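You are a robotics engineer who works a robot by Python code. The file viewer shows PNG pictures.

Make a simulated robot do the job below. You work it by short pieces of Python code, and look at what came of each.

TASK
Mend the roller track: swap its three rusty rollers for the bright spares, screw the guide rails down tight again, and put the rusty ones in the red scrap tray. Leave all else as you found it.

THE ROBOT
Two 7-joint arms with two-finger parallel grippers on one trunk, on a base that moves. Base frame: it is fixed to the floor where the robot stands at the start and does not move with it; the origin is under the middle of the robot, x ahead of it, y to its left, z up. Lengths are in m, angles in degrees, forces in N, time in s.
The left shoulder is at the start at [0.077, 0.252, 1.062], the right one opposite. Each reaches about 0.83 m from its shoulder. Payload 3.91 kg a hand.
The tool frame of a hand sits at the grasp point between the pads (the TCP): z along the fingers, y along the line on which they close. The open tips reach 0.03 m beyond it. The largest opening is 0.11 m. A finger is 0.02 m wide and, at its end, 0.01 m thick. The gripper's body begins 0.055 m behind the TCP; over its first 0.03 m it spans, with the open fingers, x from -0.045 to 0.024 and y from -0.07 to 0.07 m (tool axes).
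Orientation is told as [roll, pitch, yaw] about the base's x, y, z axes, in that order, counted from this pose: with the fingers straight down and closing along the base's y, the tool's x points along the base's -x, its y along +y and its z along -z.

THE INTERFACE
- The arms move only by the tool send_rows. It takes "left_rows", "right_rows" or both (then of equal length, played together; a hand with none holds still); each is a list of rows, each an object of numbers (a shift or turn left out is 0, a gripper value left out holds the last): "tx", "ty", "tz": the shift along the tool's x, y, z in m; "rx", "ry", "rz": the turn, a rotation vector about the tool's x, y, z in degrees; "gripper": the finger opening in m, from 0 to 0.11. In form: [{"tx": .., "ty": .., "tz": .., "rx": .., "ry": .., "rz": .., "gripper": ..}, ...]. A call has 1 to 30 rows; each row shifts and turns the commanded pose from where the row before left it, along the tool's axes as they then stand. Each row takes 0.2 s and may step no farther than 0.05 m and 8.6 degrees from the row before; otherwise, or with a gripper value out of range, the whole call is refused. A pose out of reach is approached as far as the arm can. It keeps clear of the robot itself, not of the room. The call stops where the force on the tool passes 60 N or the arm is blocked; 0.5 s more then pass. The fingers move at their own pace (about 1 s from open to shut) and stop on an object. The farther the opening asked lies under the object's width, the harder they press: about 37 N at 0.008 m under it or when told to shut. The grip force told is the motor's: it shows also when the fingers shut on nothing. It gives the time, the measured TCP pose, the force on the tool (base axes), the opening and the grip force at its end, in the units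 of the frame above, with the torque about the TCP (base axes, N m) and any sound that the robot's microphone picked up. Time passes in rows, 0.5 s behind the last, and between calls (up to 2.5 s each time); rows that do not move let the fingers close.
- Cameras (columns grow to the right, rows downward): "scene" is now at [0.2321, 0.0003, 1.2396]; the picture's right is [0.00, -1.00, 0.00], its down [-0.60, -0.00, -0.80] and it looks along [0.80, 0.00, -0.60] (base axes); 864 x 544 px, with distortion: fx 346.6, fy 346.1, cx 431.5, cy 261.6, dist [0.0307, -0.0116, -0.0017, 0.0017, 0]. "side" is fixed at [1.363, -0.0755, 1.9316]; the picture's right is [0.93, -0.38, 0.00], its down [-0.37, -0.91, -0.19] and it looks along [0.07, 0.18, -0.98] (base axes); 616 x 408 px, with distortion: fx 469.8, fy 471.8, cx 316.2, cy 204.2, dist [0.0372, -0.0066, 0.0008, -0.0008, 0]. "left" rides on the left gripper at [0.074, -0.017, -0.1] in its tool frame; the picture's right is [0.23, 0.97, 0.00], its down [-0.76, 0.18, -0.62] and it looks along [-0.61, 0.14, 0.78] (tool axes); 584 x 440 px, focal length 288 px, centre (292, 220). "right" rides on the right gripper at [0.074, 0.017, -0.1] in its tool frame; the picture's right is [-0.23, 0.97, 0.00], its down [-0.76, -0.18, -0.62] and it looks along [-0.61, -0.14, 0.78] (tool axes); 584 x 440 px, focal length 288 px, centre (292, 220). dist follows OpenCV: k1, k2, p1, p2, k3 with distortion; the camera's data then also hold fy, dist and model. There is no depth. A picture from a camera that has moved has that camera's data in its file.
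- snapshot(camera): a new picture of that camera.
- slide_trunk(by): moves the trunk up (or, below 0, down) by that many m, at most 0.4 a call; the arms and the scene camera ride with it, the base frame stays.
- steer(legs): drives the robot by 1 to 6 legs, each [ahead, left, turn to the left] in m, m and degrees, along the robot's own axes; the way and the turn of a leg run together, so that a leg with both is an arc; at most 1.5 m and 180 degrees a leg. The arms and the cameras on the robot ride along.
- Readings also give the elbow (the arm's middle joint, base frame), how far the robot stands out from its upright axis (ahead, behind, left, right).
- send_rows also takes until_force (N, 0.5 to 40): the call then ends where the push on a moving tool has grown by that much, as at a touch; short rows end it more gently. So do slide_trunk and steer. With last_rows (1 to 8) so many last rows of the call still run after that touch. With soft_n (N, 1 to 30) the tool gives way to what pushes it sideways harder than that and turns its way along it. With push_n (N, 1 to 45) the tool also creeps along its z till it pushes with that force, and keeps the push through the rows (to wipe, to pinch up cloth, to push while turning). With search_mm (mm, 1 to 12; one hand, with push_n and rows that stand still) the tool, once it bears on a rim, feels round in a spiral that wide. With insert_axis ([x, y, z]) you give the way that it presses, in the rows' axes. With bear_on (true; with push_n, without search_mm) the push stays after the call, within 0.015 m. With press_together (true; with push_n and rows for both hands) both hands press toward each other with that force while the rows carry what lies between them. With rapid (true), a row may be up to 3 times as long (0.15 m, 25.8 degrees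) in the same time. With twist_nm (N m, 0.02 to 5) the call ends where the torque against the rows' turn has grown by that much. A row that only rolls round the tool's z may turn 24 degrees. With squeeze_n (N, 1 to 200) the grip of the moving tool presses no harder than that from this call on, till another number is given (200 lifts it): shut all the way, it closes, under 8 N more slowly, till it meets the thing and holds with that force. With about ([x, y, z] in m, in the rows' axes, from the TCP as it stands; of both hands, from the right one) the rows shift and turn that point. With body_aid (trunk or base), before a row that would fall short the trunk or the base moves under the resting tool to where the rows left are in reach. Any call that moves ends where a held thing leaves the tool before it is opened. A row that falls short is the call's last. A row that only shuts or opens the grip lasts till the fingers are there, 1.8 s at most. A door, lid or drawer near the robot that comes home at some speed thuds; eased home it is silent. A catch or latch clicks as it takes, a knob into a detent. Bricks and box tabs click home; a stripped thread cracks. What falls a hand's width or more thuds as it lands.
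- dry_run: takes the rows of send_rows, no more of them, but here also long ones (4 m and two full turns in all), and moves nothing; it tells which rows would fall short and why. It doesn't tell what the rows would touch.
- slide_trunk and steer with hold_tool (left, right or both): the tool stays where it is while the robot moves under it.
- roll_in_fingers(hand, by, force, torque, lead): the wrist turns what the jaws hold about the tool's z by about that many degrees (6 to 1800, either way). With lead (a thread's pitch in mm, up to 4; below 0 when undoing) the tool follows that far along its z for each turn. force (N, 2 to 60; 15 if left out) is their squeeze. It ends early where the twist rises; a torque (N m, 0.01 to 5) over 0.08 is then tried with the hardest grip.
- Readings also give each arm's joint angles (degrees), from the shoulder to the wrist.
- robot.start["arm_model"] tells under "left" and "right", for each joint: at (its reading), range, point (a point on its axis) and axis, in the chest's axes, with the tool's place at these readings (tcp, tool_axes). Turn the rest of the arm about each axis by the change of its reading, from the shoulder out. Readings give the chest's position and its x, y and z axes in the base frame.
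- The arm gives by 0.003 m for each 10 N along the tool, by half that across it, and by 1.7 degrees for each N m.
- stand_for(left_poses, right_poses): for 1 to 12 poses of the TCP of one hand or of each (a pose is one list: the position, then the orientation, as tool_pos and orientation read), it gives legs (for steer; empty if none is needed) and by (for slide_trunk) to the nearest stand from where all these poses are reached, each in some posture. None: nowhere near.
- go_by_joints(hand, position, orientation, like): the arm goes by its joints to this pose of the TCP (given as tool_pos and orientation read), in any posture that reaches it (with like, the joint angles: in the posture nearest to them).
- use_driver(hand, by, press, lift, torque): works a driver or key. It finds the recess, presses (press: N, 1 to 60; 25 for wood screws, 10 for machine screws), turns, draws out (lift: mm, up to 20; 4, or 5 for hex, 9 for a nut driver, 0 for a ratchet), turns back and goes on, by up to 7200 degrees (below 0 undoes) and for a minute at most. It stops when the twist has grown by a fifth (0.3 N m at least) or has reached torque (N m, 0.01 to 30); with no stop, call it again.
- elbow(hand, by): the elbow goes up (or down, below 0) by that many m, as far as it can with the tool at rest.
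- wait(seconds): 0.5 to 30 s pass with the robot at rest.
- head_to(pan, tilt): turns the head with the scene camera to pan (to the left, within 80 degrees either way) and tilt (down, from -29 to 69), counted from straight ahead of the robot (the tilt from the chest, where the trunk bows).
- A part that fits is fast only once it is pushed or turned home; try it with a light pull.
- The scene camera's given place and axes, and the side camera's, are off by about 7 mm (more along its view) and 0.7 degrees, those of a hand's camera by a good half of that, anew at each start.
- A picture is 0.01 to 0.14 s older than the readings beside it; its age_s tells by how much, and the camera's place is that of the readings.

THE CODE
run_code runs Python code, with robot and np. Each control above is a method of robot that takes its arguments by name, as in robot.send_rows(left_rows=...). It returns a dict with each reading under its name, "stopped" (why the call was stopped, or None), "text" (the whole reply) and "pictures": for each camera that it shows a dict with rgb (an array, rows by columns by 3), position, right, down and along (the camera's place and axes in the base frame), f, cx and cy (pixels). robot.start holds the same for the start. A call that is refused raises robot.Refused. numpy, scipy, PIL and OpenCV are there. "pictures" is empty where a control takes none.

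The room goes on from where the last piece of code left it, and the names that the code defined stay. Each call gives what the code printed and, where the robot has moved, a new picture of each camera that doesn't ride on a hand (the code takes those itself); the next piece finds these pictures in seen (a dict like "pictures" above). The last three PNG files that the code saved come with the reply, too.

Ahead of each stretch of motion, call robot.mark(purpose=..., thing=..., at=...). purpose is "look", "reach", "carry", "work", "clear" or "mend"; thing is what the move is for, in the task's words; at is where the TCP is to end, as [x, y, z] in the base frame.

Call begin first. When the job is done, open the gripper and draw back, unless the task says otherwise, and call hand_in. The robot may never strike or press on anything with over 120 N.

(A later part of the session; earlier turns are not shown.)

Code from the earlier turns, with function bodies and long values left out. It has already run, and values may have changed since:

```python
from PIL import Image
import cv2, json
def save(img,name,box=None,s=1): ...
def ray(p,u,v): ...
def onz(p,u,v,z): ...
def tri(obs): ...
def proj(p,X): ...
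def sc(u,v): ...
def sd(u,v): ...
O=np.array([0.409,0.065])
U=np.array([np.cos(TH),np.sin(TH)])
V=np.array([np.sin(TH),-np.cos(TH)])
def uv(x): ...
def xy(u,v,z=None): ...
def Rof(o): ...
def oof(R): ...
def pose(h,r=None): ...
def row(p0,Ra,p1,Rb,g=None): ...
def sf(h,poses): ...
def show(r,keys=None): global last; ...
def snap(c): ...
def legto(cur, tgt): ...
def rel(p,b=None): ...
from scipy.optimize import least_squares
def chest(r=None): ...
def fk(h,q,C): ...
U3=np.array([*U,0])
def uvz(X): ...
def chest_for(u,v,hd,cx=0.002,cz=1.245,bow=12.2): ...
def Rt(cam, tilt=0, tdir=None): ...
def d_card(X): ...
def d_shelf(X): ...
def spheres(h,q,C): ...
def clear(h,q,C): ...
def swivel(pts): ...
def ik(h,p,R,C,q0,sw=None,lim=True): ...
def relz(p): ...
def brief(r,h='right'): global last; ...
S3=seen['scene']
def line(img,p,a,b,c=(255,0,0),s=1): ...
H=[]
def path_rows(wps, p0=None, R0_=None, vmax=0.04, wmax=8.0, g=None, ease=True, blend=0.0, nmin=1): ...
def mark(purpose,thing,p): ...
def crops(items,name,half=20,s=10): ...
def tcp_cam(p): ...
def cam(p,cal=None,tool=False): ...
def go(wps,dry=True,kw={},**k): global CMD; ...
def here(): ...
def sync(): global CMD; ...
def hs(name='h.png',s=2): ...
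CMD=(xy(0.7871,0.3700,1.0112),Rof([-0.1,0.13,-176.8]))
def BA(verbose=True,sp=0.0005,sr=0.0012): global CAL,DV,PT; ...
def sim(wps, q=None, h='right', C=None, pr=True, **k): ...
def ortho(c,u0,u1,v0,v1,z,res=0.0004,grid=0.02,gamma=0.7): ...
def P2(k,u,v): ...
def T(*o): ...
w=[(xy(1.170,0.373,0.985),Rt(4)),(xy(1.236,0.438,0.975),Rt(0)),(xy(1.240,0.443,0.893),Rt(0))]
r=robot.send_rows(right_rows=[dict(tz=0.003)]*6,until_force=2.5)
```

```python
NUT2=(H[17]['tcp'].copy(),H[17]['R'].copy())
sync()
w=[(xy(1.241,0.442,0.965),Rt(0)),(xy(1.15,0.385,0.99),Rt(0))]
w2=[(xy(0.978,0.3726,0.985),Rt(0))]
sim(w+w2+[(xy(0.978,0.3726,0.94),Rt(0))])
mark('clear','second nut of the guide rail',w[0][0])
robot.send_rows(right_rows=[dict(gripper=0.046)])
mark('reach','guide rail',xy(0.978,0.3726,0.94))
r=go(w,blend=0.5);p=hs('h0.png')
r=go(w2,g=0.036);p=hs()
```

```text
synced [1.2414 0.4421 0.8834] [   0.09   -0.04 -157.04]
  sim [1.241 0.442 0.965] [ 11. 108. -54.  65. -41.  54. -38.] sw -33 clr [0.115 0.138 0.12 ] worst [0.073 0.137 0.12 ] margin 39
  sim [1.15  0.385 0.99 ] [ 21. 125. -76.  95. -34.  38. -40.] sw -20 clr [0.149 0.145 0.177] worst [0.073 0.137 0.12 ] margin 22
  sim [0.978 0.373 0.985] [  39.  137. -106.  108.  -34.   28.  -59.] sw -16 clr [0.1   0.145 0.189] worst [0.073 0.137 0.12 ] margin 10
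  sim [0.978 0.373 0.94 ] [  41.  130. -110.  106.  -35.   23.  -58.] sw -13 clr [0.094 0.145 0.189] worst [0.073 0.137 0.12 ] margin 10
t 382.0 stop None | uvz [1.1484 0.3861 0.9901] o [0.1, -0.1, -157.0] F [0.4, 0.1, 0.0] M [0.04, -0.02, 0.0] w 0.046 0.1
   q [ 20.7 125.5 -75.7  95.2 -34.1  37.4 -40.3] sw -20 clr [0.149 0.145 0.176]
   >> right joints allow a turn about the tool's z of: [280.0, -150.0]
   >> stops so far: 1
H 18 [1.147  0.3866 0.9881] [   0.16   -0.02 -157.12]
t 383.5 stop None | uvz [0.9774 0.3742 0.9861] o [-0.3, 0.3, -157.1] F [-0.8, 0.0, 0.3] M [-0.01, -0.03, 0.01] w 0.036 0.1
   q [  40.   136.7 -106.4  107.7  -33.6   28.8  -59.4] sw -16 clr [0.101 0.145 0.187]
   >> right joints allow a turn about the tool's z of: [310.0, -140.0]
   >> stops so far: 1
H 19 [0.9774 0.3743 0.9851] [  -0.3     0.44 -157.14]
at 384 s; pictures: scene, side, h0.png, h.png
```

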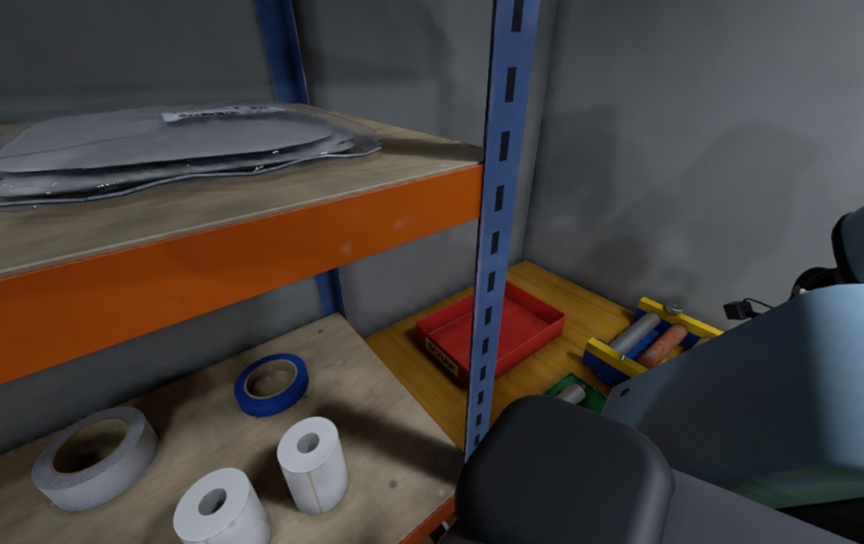

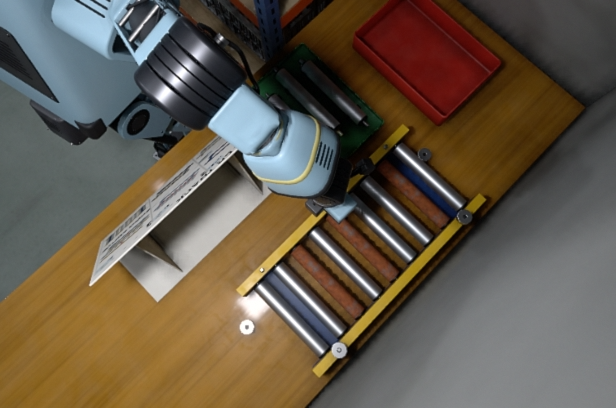

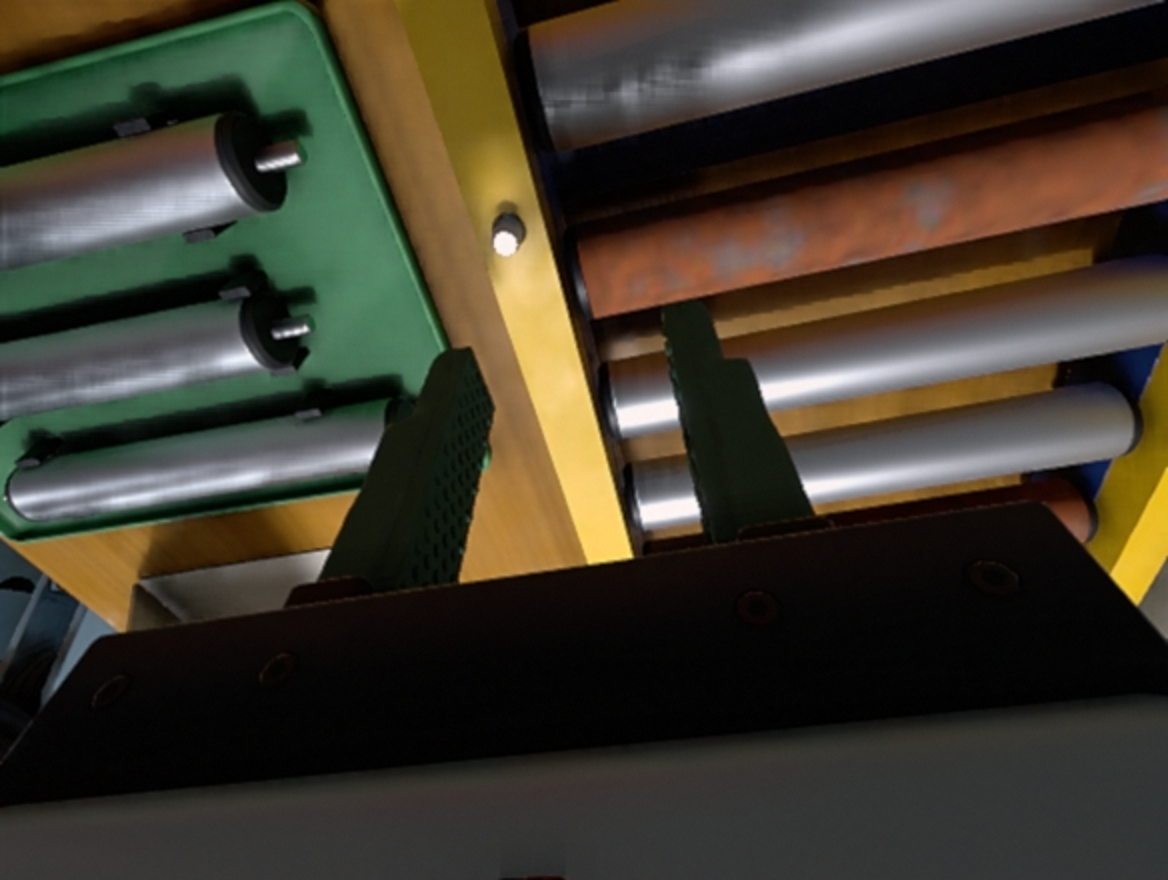

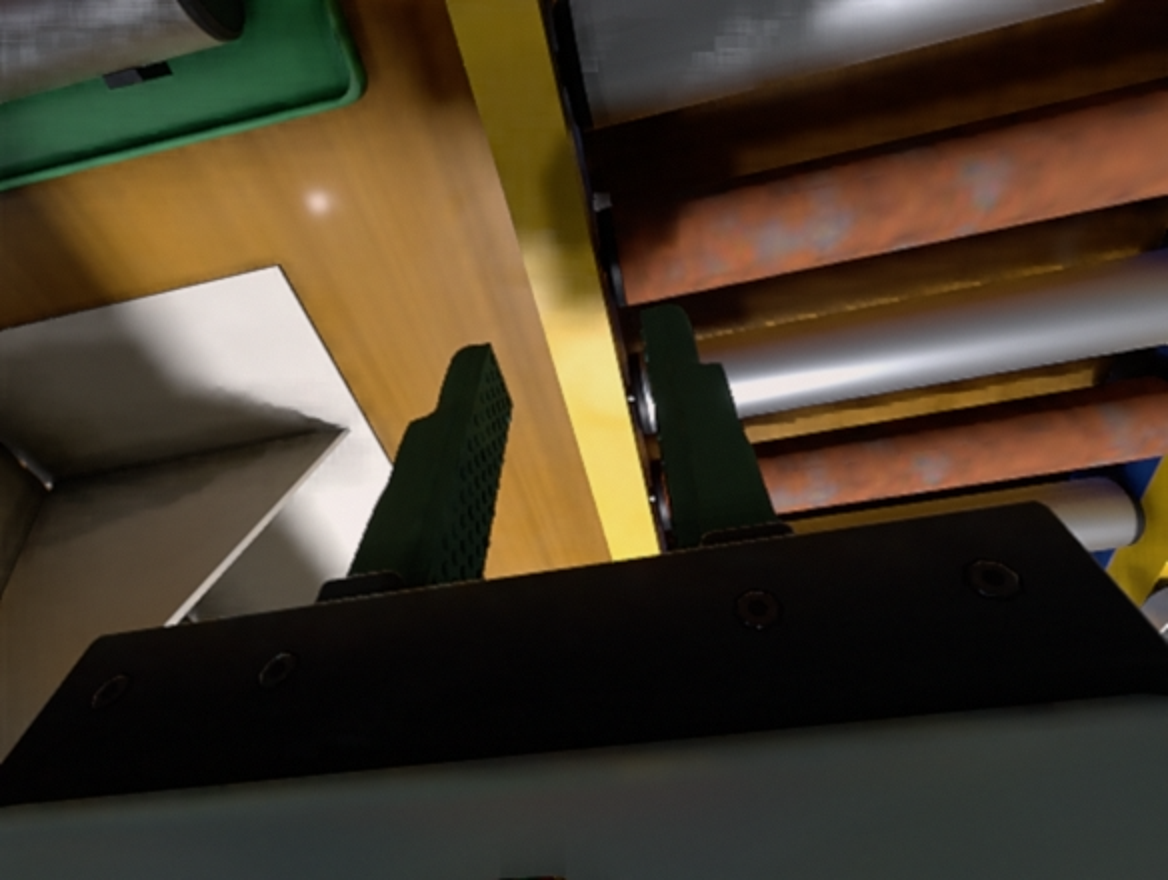

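```python
crops([(H[18]['rgb'],(253.5,117)),(H[19]['rgb'],(312,160)),(H[18]['rgb'],(290,150))],'g.png',half=26,s=10)
# silhouette rays of rollers (axis along V): distance of ray to axis = r
SIL=[(19,4,700,189),(19,4,1100,98),(19,4,660,298),(19,4,1100,208),(19,3,800,328),(19,3,800,406),(19,3,1100,266),(19,3,1100,356),(19,5,700,105),(19,2,850,446),(19,2,850,502),
(18,7,700,207),(18,7,1100,120),(18,7,640,312),(18,7,1100,212),(18,8,700,123),(18,6,850,316),(18,6,850,398),(18,5,900,417),(18,5,900,487),(16,8,800,89),(16,8,800,223),(16,7,800,309),(16,7,800,386),(11,0,700,49),(11,0,700,155),(1,0,800,209),(1,0,800,276),(1,1,800,86),(1,1,800,165),(12,8,800,287),(12,8,760,339)]
def silres(x):
    e=[]
    for k,i,u,v in SIL:
        o,d=ray(*P2(k,u,v));o=uvz(o)[0];d=np.array([d@U3,d[2]]);d/=np.linalg.norm(d);c=np.array([x[0]+i*x[1]-o[0],x[2]-o[2]])
        e.append(abs(c[0]*d[1]-c[1]*d[0])-x[3])
    return np.array(e)
s=least_squares(silres,[0.758,0.055,0.892,0.016],loss='soft_l1',f_scale=0.001);print(s.x,(s.fun*1000).round(1))
for k,pts in[(19,[(445,0),(611,560),(540,0),(660,548)]),(18,[(396,0),(587,563),(486,0),(633,558)])]:
    print([uv(onz(*P2(k,u,v),0.920)) for u,v in pts])
```

```text
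[0.7579 0.0549 0.8939 0.0151] [ 0.6  0.1 -0.1  0.2 -1.5 -0.   0.   0.6  0.4 -7.3  0.5 -1.6 -3.   0.6 -0.8  1.1  1.  -0.7  1.6 -2.1  2.8 -0.6 -4.3 -1.2  2.2  0.3  2.1  0.5  0.5
  1.1 -1.2 -1.4]
[array([1.0543, 0.3622]), array([0.8588, 0.3613]), array([1.0495, 0.383 ]), array([0.862 , 0.3829])]
[array([1.226 , 0.3638]), array([1.0237, 0.3628]), array([1.2214, 0.3837]), array([1.0225, 0.3831])]
at 384 s; pictures: g.png
```

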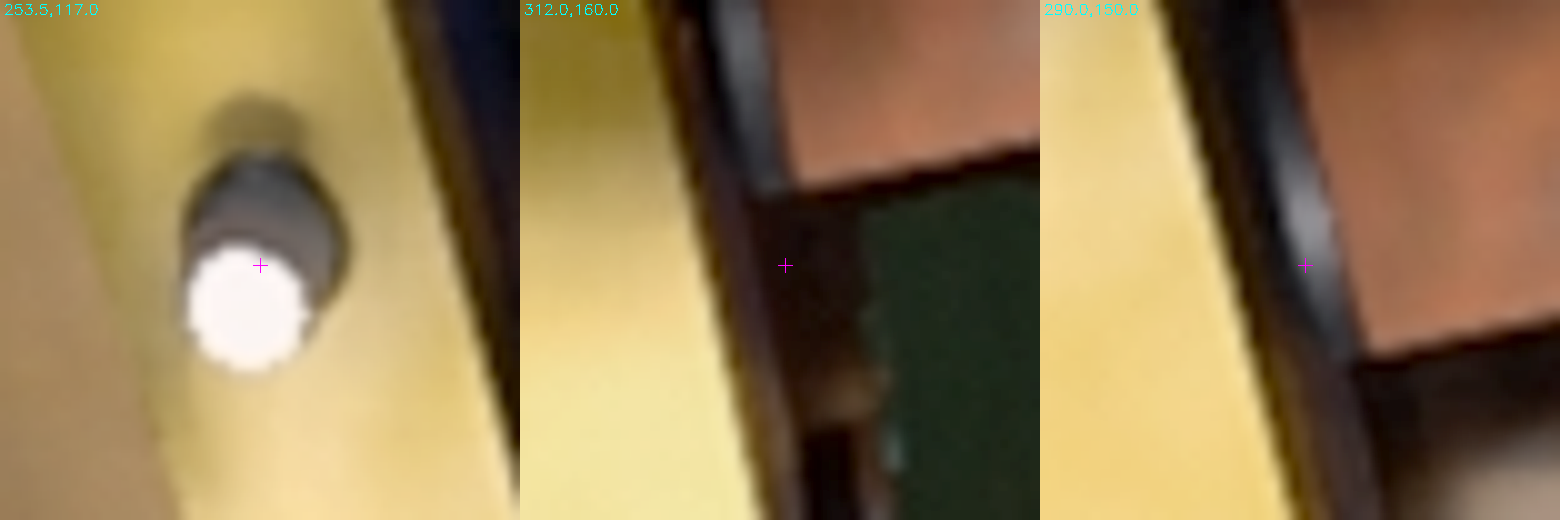

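```python
r=go([(xy(0.978,0.3722,0.9412),Rt(0))],vmax=0.02,g=0.034)
r=robot.send_rows(right_rows=[dict(gripper=0.0)]);brief(r)
r=robot.send_rows(right_rows=[{},{},{}]);brief(r);p=hs()
```

```text
t 384.8 stop None | uvz [0.9774 0.3731 0.9424] o [-0.4, -0.3, -157.1] F [-1.1, 0.2, 0.1] M [0.02, -0.01, 0.0] w 0.0341 0.1
   q [  40.9  130.1 -109.8  105.7  -34.    23.7  -58.5] sw -13 clr [0.096 0.145 0.188]
   >> right joints allow a turn about the tool's z of: [310.0, -140.0]
   >> stops so far: 1
t 385.3 stop None | uvz [0.9775 0.373  0.9422] o [-0.4, -0.3, -157.1] F [-0.1, -0.1, 0.2] M [-0.01, 0.0, -0.02] w 0.0194 37.1
   q [  40.8  130.1 -109.8  105.8  -34.    23.7  -58.5] sw -13 clr [0.096 0.145 0.189]
   >> right joints allow a turn about the tool's z of: [310.0, -140.0]
   >> stops so far: 1
t 386.0 stop None | uvz [0.9775 0.373  0.9422] o [-0.4, -0.3, -157.1] F [0.6, 0.1, -0.3] M [-0.03, -0.02, -0.02] w 0.0192 36.9
   q [  40.9  130.1 -109.8  105.8  -34.    23.7  -58.5] sw -13 clr [0.096 0.145 0.189]
   >> right joints allow a turn about the tool's z of: [310.0, -140.0]
   >> stops so far: 1
H 20 [0.9775 0.3734 0.9411] [  -0.32   -0.09 -157.02]
at 386 s; pictures: scene, side, h.png
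```

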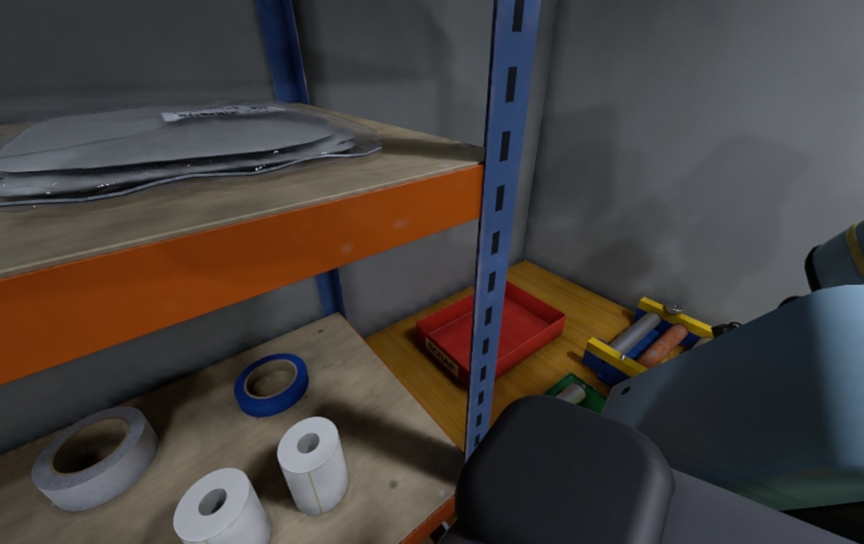

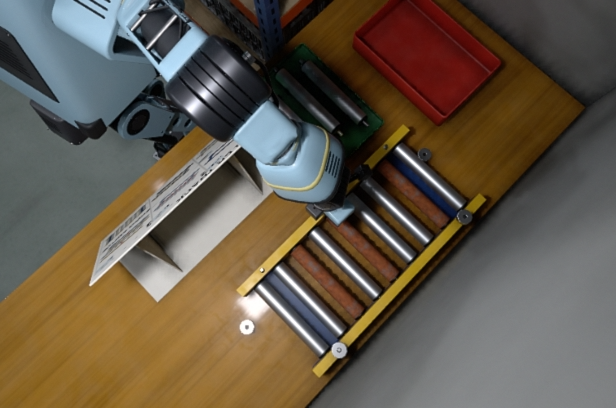

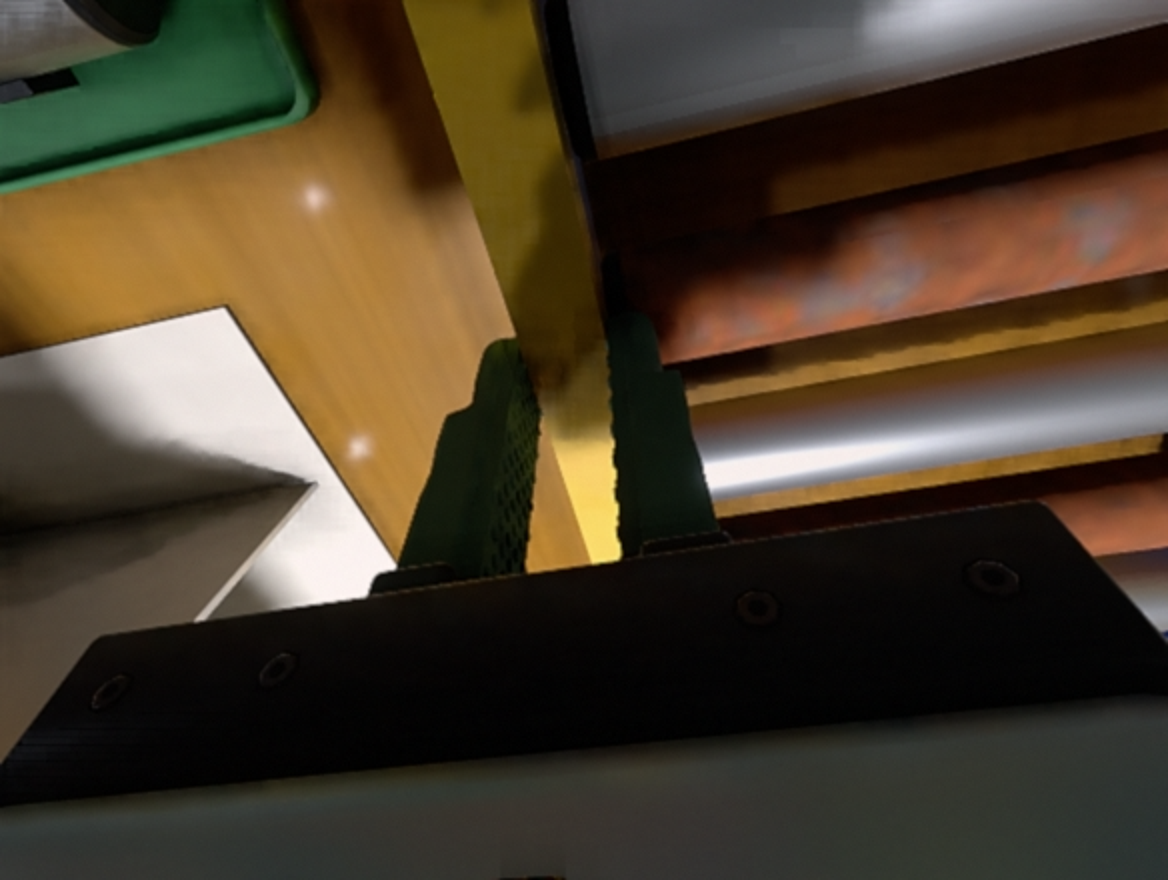

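```python
RAILG=(CMD[0].copy(),CMD[1].copy());RAILH=H[20]
mark('carry','guide rail',xy(1.28,0.33,0.87))
r=go([(xy(0.978,0.3722,0.985),Rt(0))],vmax=0.005,ease=False,kw=dict(until_force=15));p=hs()
```

```text
t 388.3 stop None | uvz [0.9761 0.3719 0.9864] o [-0.4, -0.3, -157.1] F [0.4, 0.3, -1.4] M [-0.03, -0.02, -0.02] w 0.0192 37.1
   q [  39.1  136.6 -106.1  107.9  -33.6   28.7  -59. ] sw -15 clr [0.101 0.145 0.188]
   >> right joints allow a turn about the tool's z of: [310.0, -140.0]
   >> stops so far: 1
H 21 [0.977  0.3738 0.9858] [  -0.2    -0.26 -157.2 ]
at 388 s; pictures: scene, side, h.png
```

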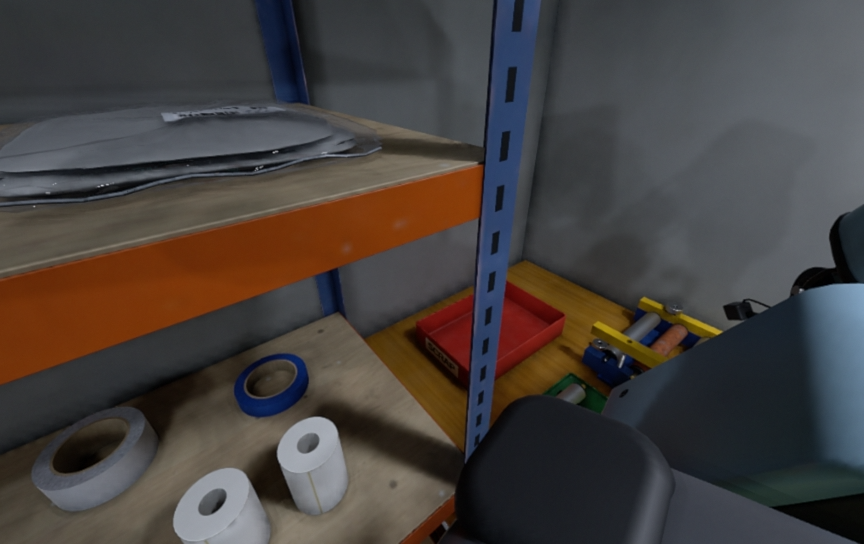

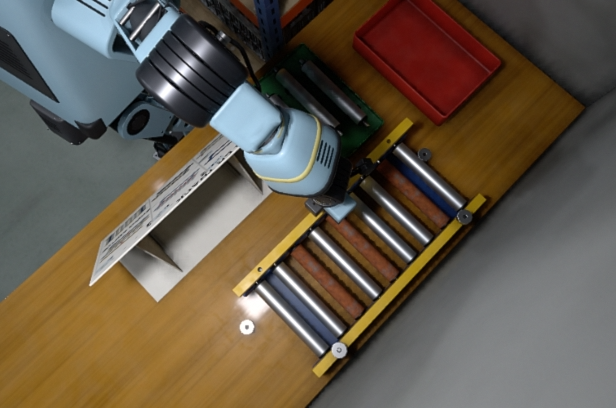

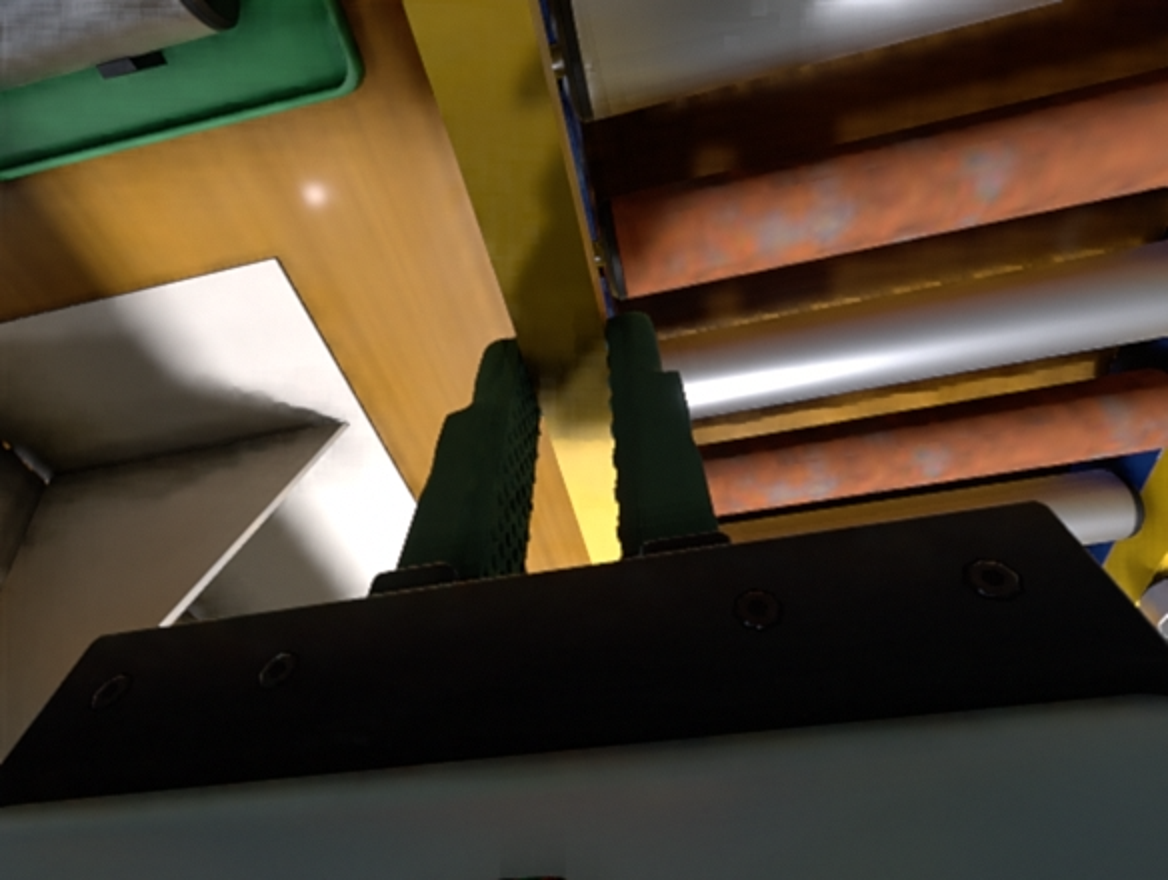

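```python
w=[(xy(0.99,0.371,1.005),Rt(2)),(xy(1.275,0.332,1.005),Rt(88)),(xy(1.278,0.33,0.96),Rt(90)),(xy(1.278,0.33,0.903),Rt(90))]
sim(w)
r=go(w,blend=0.5,vmax=0.03,wmax=7);p=hs('h0.png')
r=robot.send_rows(right_rows=[dict(tz=0.003)]*7,until_force=3);brief(r);p=hs()
```

```text
sim [0.99  0.371 1.005] [  38.  139. -103.  109.  -34.   31.  -59.] sw -17 clr [0.091 0.145 0.191] worst [0.091 0.145 0.189] margin 8
  sim [1.275 0.332 1.005] [ 26. 113. -51.  90. -63.  57. -97.] sw -48 clr [0.136 0.145 0.246] worst [0.09  0.145 0.189] margin 8
  sim [1.278 0.33  0.96 ] [ 24. 108. -52.  88. -66.  54. -98.] sw -48 clr [0.116 0.142 0.248] worst [0.09  0.142 0.189] margin 8
  sim [1.278 0.33  0.903] [ 21. 101. -52.  84. -70.  50. -97.] sw -49 clr [0.088 0.14  0.248] worst [0.088 0.14  0.189] margin 8
t 392.4 stop None | uvz [1.2775 0.3309 0.9039] o [-0.2, 0.2, -67.2] F [0.3, 0.1, -2.7] M [0.0, 0.01, 0.02] w 0.0192 37.2
   q [ 22.1 101.2 -52.4  84.  -70.1  50.3 -96.6] sw -49 clr [0.088 0.14  0.247]
   >> right joints allow a turn about the tool's z of: [350.0, -70.0]
   >> stops so far: 1
H 22 [1.2763 0.3323 0.9046] [ -0.04   0.21 -67.26]
t 394.1 stop stopped in row 6 (right hand): the force on the tool changed by as much as was asked; the commanded pose now lies on the row's line, as far along as the tool got | uvz [1.2763 0.3313 0.8922] o [-0.2, -0.1, -66.7] F [-0.1, 0.6, -1.4] M [-0.14, -0.01, -0.03] w 0.0192 36.7
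   q [ 21.5  99.5 -52.2  83.  -71.4  49.8 -96.8] sw -49 clr [0.081 0.139 0.247]
   >> right joints allow a turn about the tool's z of: [350.0, -70.0]
   >> stops so far: 1
   >> stopped in row 6 (right hand): the force on the tool changed by as much as was asked; the commanded pose now lies on the row's line, as far along as the tool got
H 23 [1.2759 0.3322 0.8925] [ -0.07  -0.05 -66.68]
at 394 s; pictures: scene, side, h0.png, h.png
```

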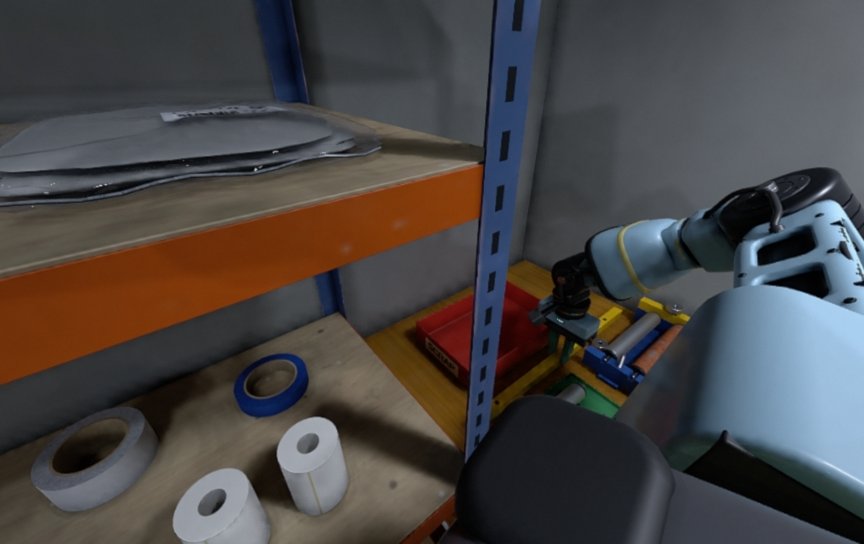

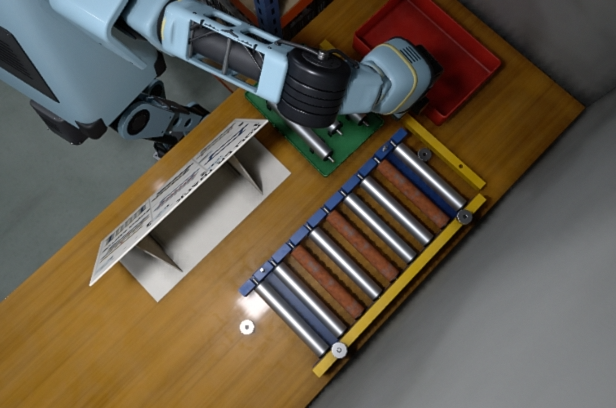

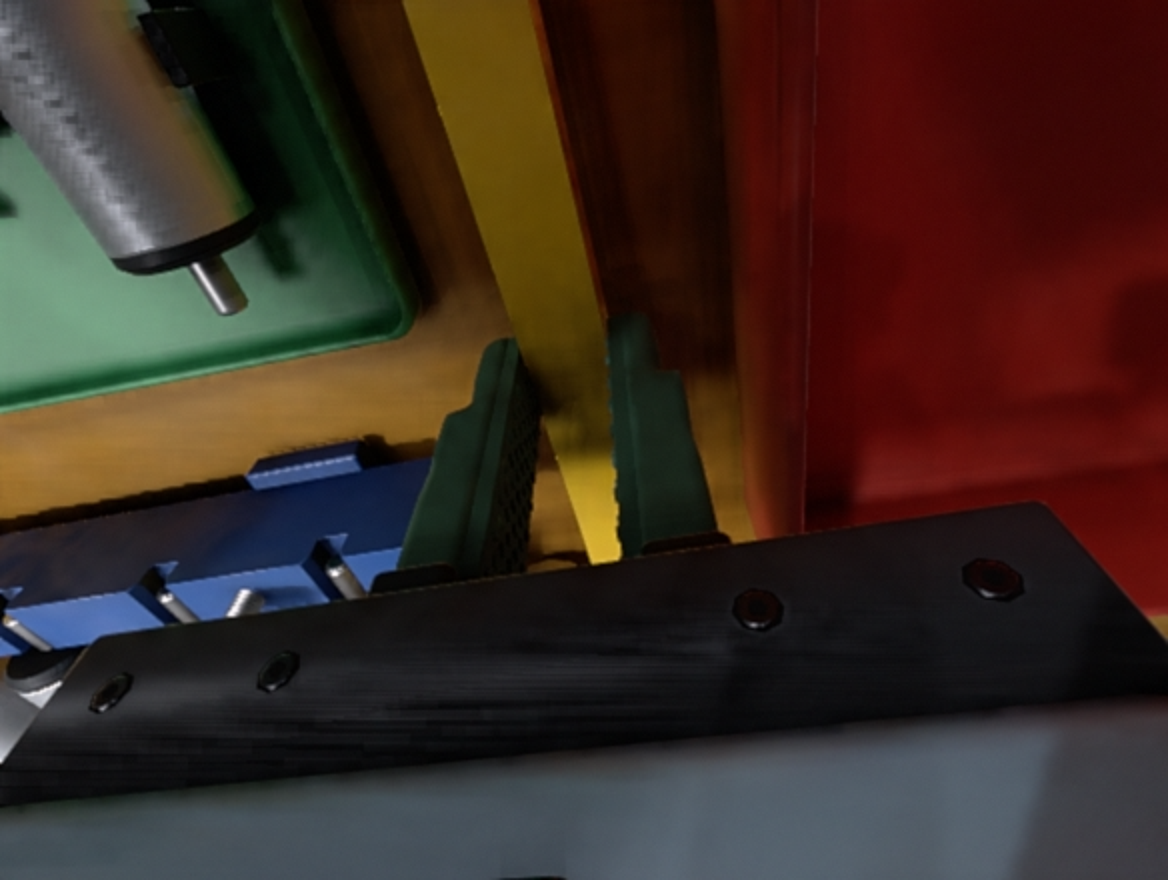

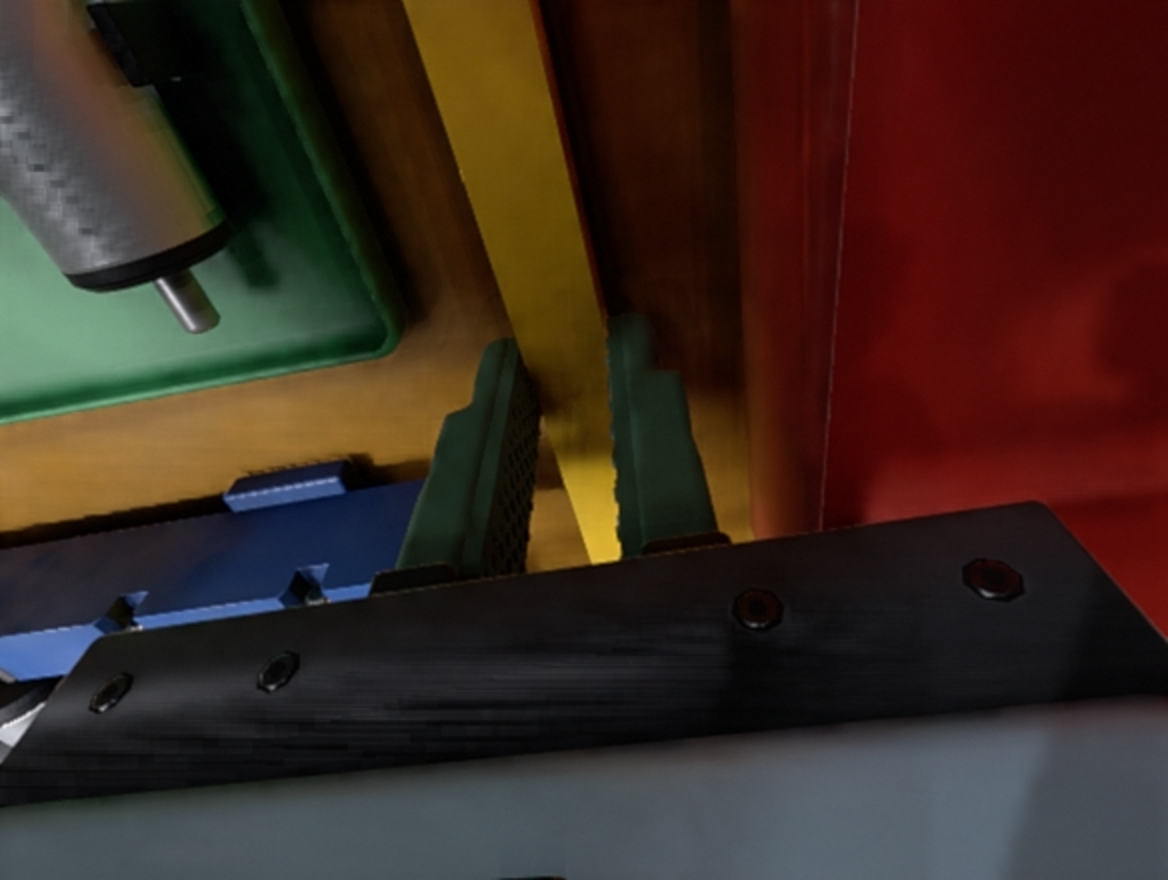

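```python
r=robot.send_rows(right_rows=[dict(tz=0.0006),dict(gripper=0.032)]);brief(r);p=hs(None);RAILP=p
sync()
mark('clear','guide rail',xy(1.276,0.332,0.97))
w=[(xy(1.276,0.332,0.965),Rt(90)),(xy(1.143,0.40,0.975),Rt(90))];w2=[(xy(1.143,0.487,0.975),Rt(90))]
sim(w+w2)
mark('reach','rusty roller',xy(1.143,0.487,0.913))
r=go(w,blend=0.5);p=hs('h0.png')
r=go(w2,g=0.041);p=hs()
```

```text
t 395.2 stop None | uvz [1.2768 0.3299 0.8923] o [-0.2, -0.1, -66.7] F [-0.1, -0.5, -0.2] M [0.01, 0.01, -0.02] w 0.0324 0.0
   q [ 21.4  99.4 -52.2  83.1 -71.6  49.7 -96.5] sw -49 clr [0.081 0.139 0.248]
   >> right joints allow a turn about the tool's z of: [350.0, -70.0]
   >> stops so far: 1
H 24 [1.2758 0.3304 0.8915] [ -0.12   0.02 -66.93]
   synced [1.2758 0.3304 0.8915] [ -0.12   0.02 -66.93]
  sim [1.276 0.332 0.965] [ 25. 109. -52.  88. -65.  54. -98.] sw -48 clr [0.119 0.142 0.246] worst [0.089 0.14  0.246] margin 38
  sim [1.143 0.4   0.975] [  38.  121.  -83.   92.  -50.   44. -122.] sw -32 clr [0.136 0.145 0.178] worst [0.089 0.14  0.178] margin 26
  sim [1.143 0.487 0.975] [  44.  112.  -87.   66.  -44.   56. -138.] sw -35 clr [0.113 0.145 0.091] worst [0.089 0.14  0.091] margin 26
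t 397.1 stop None | uvz [1.1439 0.4002 0.9767] o [0.3, 0.2, -66.8] F [-0.8, 0.1, -1.7] M [0.0, -0.02, -0.02] w 0.0324 0.0
   q [  38.1  121.2  -82.6   91.7  -49.3   43.6 -122.9] sw -32 clr [0.136 0.145 0.178]
   >> right joints allow a turn about the tool's z of: [360.0, -60.0]
   >> stops so far: 1
H 25 [1.1431 0.4001 0.9757] [  0.4    0.31 -66.84]
t 398.4 stop None | uvz [1.1458 0.4878 0.9745] o [0.3, 0.2, -66.8] F [-0.1, -0.1, -0.2] M [0.02, 0.0, -0.03] w 0.0412 0.0
   q [  44.   111.1  -86.7   65.   -43.    55.8 -138.4] sw -35 clr [0.111 0.145 0.089]
   >> right joints allow a turn about the tool's z of: [360.0, -40.0]
   >> stops so far: 1
H 26 [1.144  0.4889 0.9746] [  0.33   0.23 -66.8 ]
at 398 s; pictures: scene, side, h0.png, h.png
```

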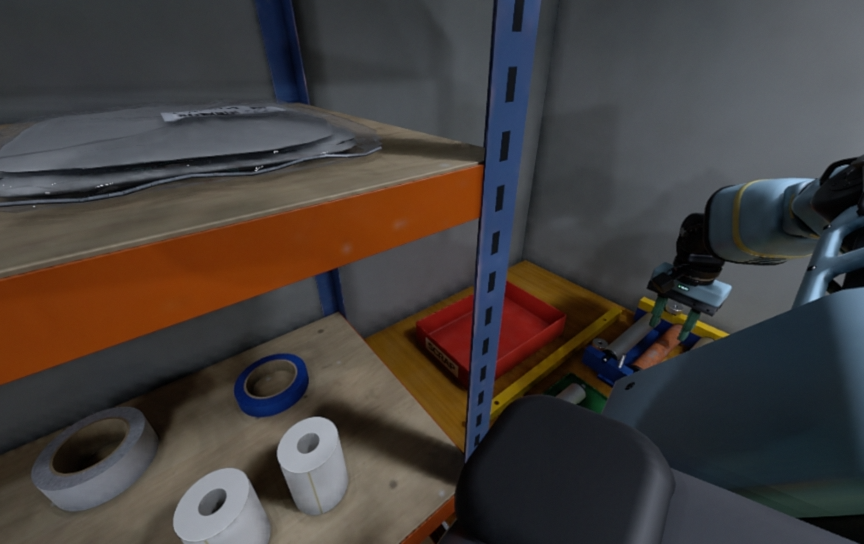

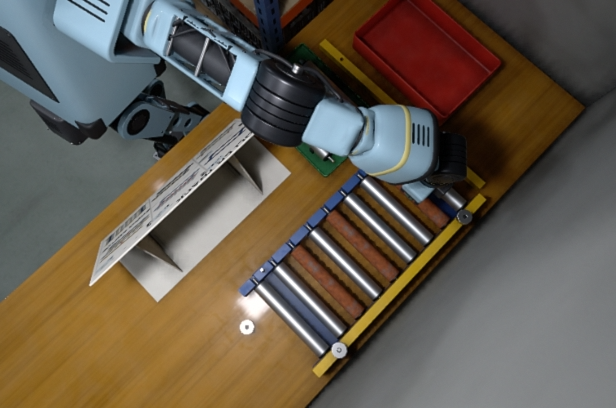

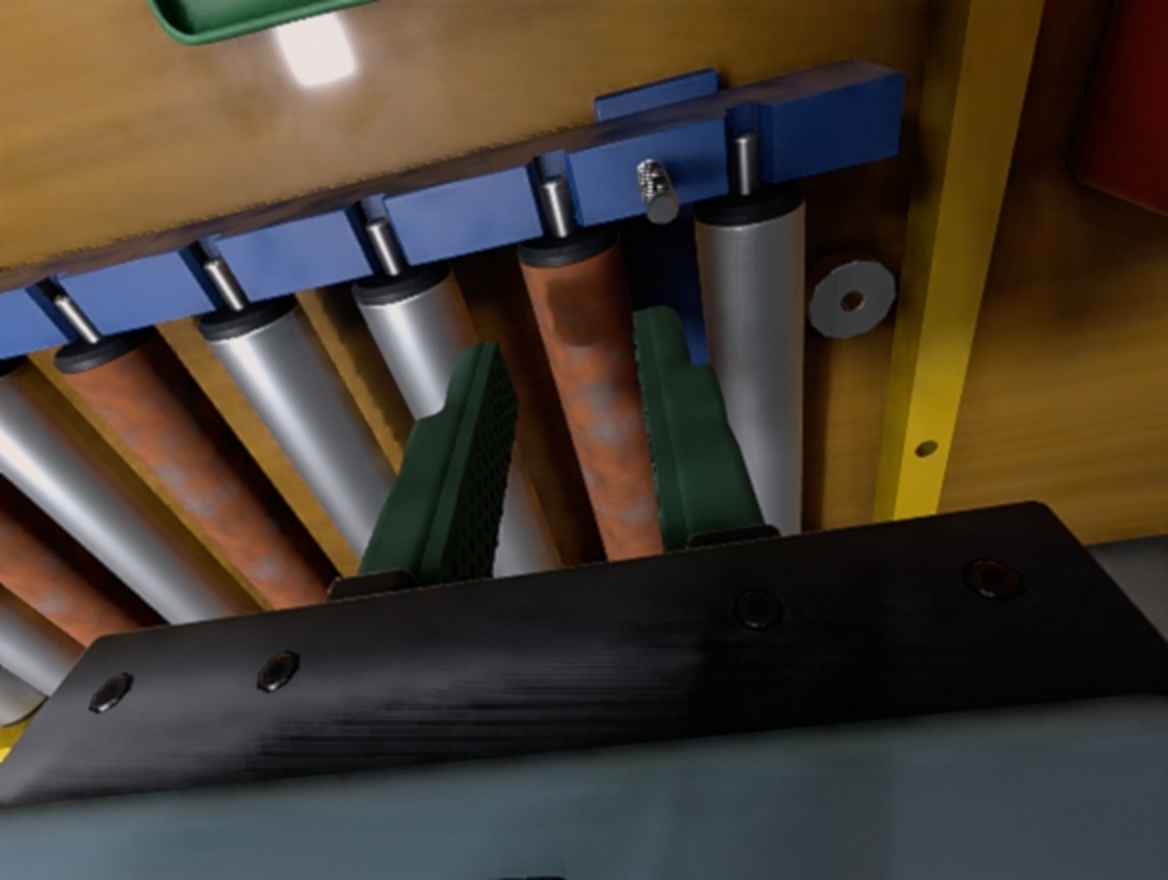

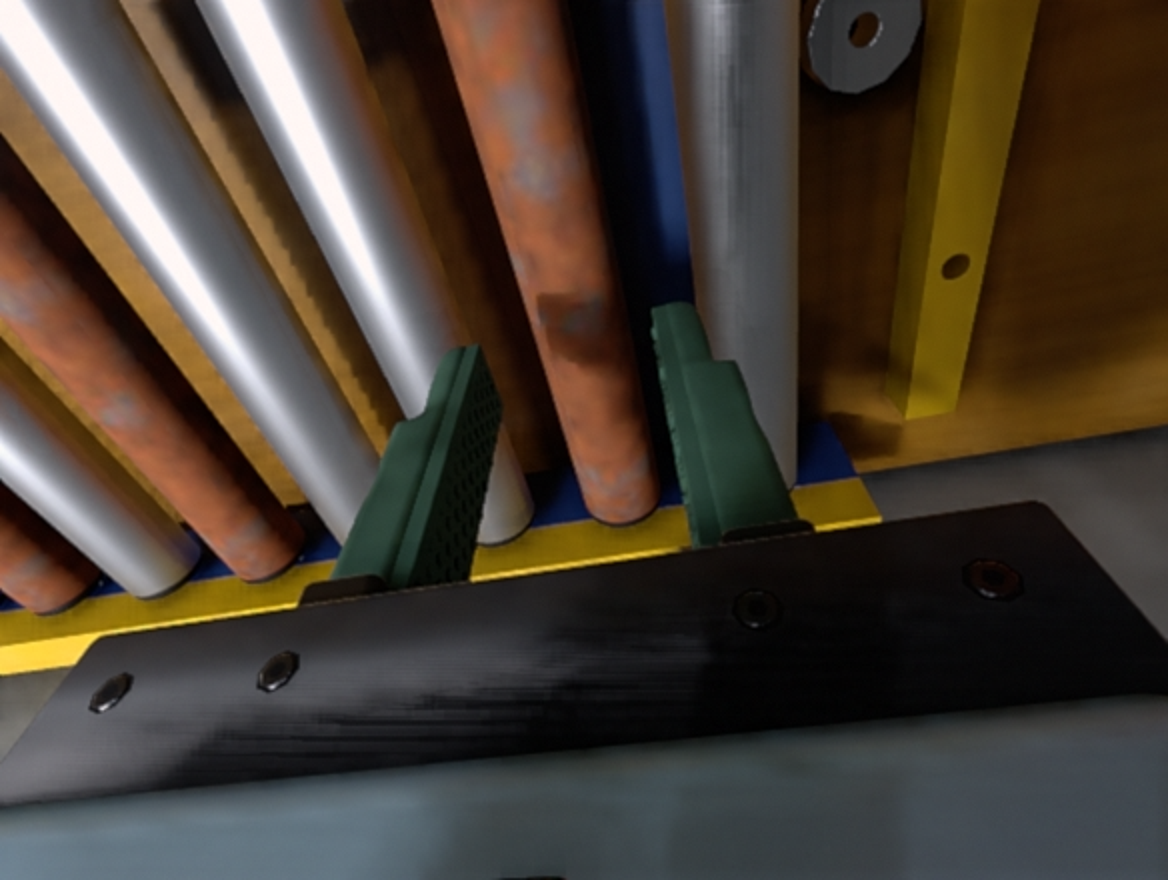

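```python
def zoom(img,box,name,s=8,gamma=0.7,step=10):
    a=np.array(Image.fromarray(np.asarray(img).astype(np.uint8)).crop(box).resize(((box[2]-box[0])*s,(box[3]-box[1])*s),Image.BICUBIC))
    a=(255*(a/255.)**gamma).astype(np.uint8).copy()
    for u in range(-(-box[0]//step)*step,box[2],step):
        x=int((u-box[0]+.5)*s);cv2.line(a,(x,0),(x,8),(0,255,255),1);cv2.putText(a,str(u),(x+2,18),0,.4,(0,255,255),1)
    for v in range(-(-box[1]//step)*step,box[3],step):
        y=int((v-box[1]+.5)*s);cv2.line(a,(0,y),(8,y),(0,255,255),1);cv2.putText(a,str(v),(10,y+4),0,.4,(0,255,255),1)
    Image.fromarray(a).save(name)
zoom(H[25]['rgb'],(250,30,420,140),'z1.png',s=8)
zoom(H[22]['rgb'],(50,210,220,320),'z2.png',s=8)
save(ortho(cam(H[25]),0.94,1.25,0.34,0.42,0.898,res=0.0002,grid=0.01),'o1.png')
```

```text
at 398 s; pictures: z1.png, z2.png, o1.png
```

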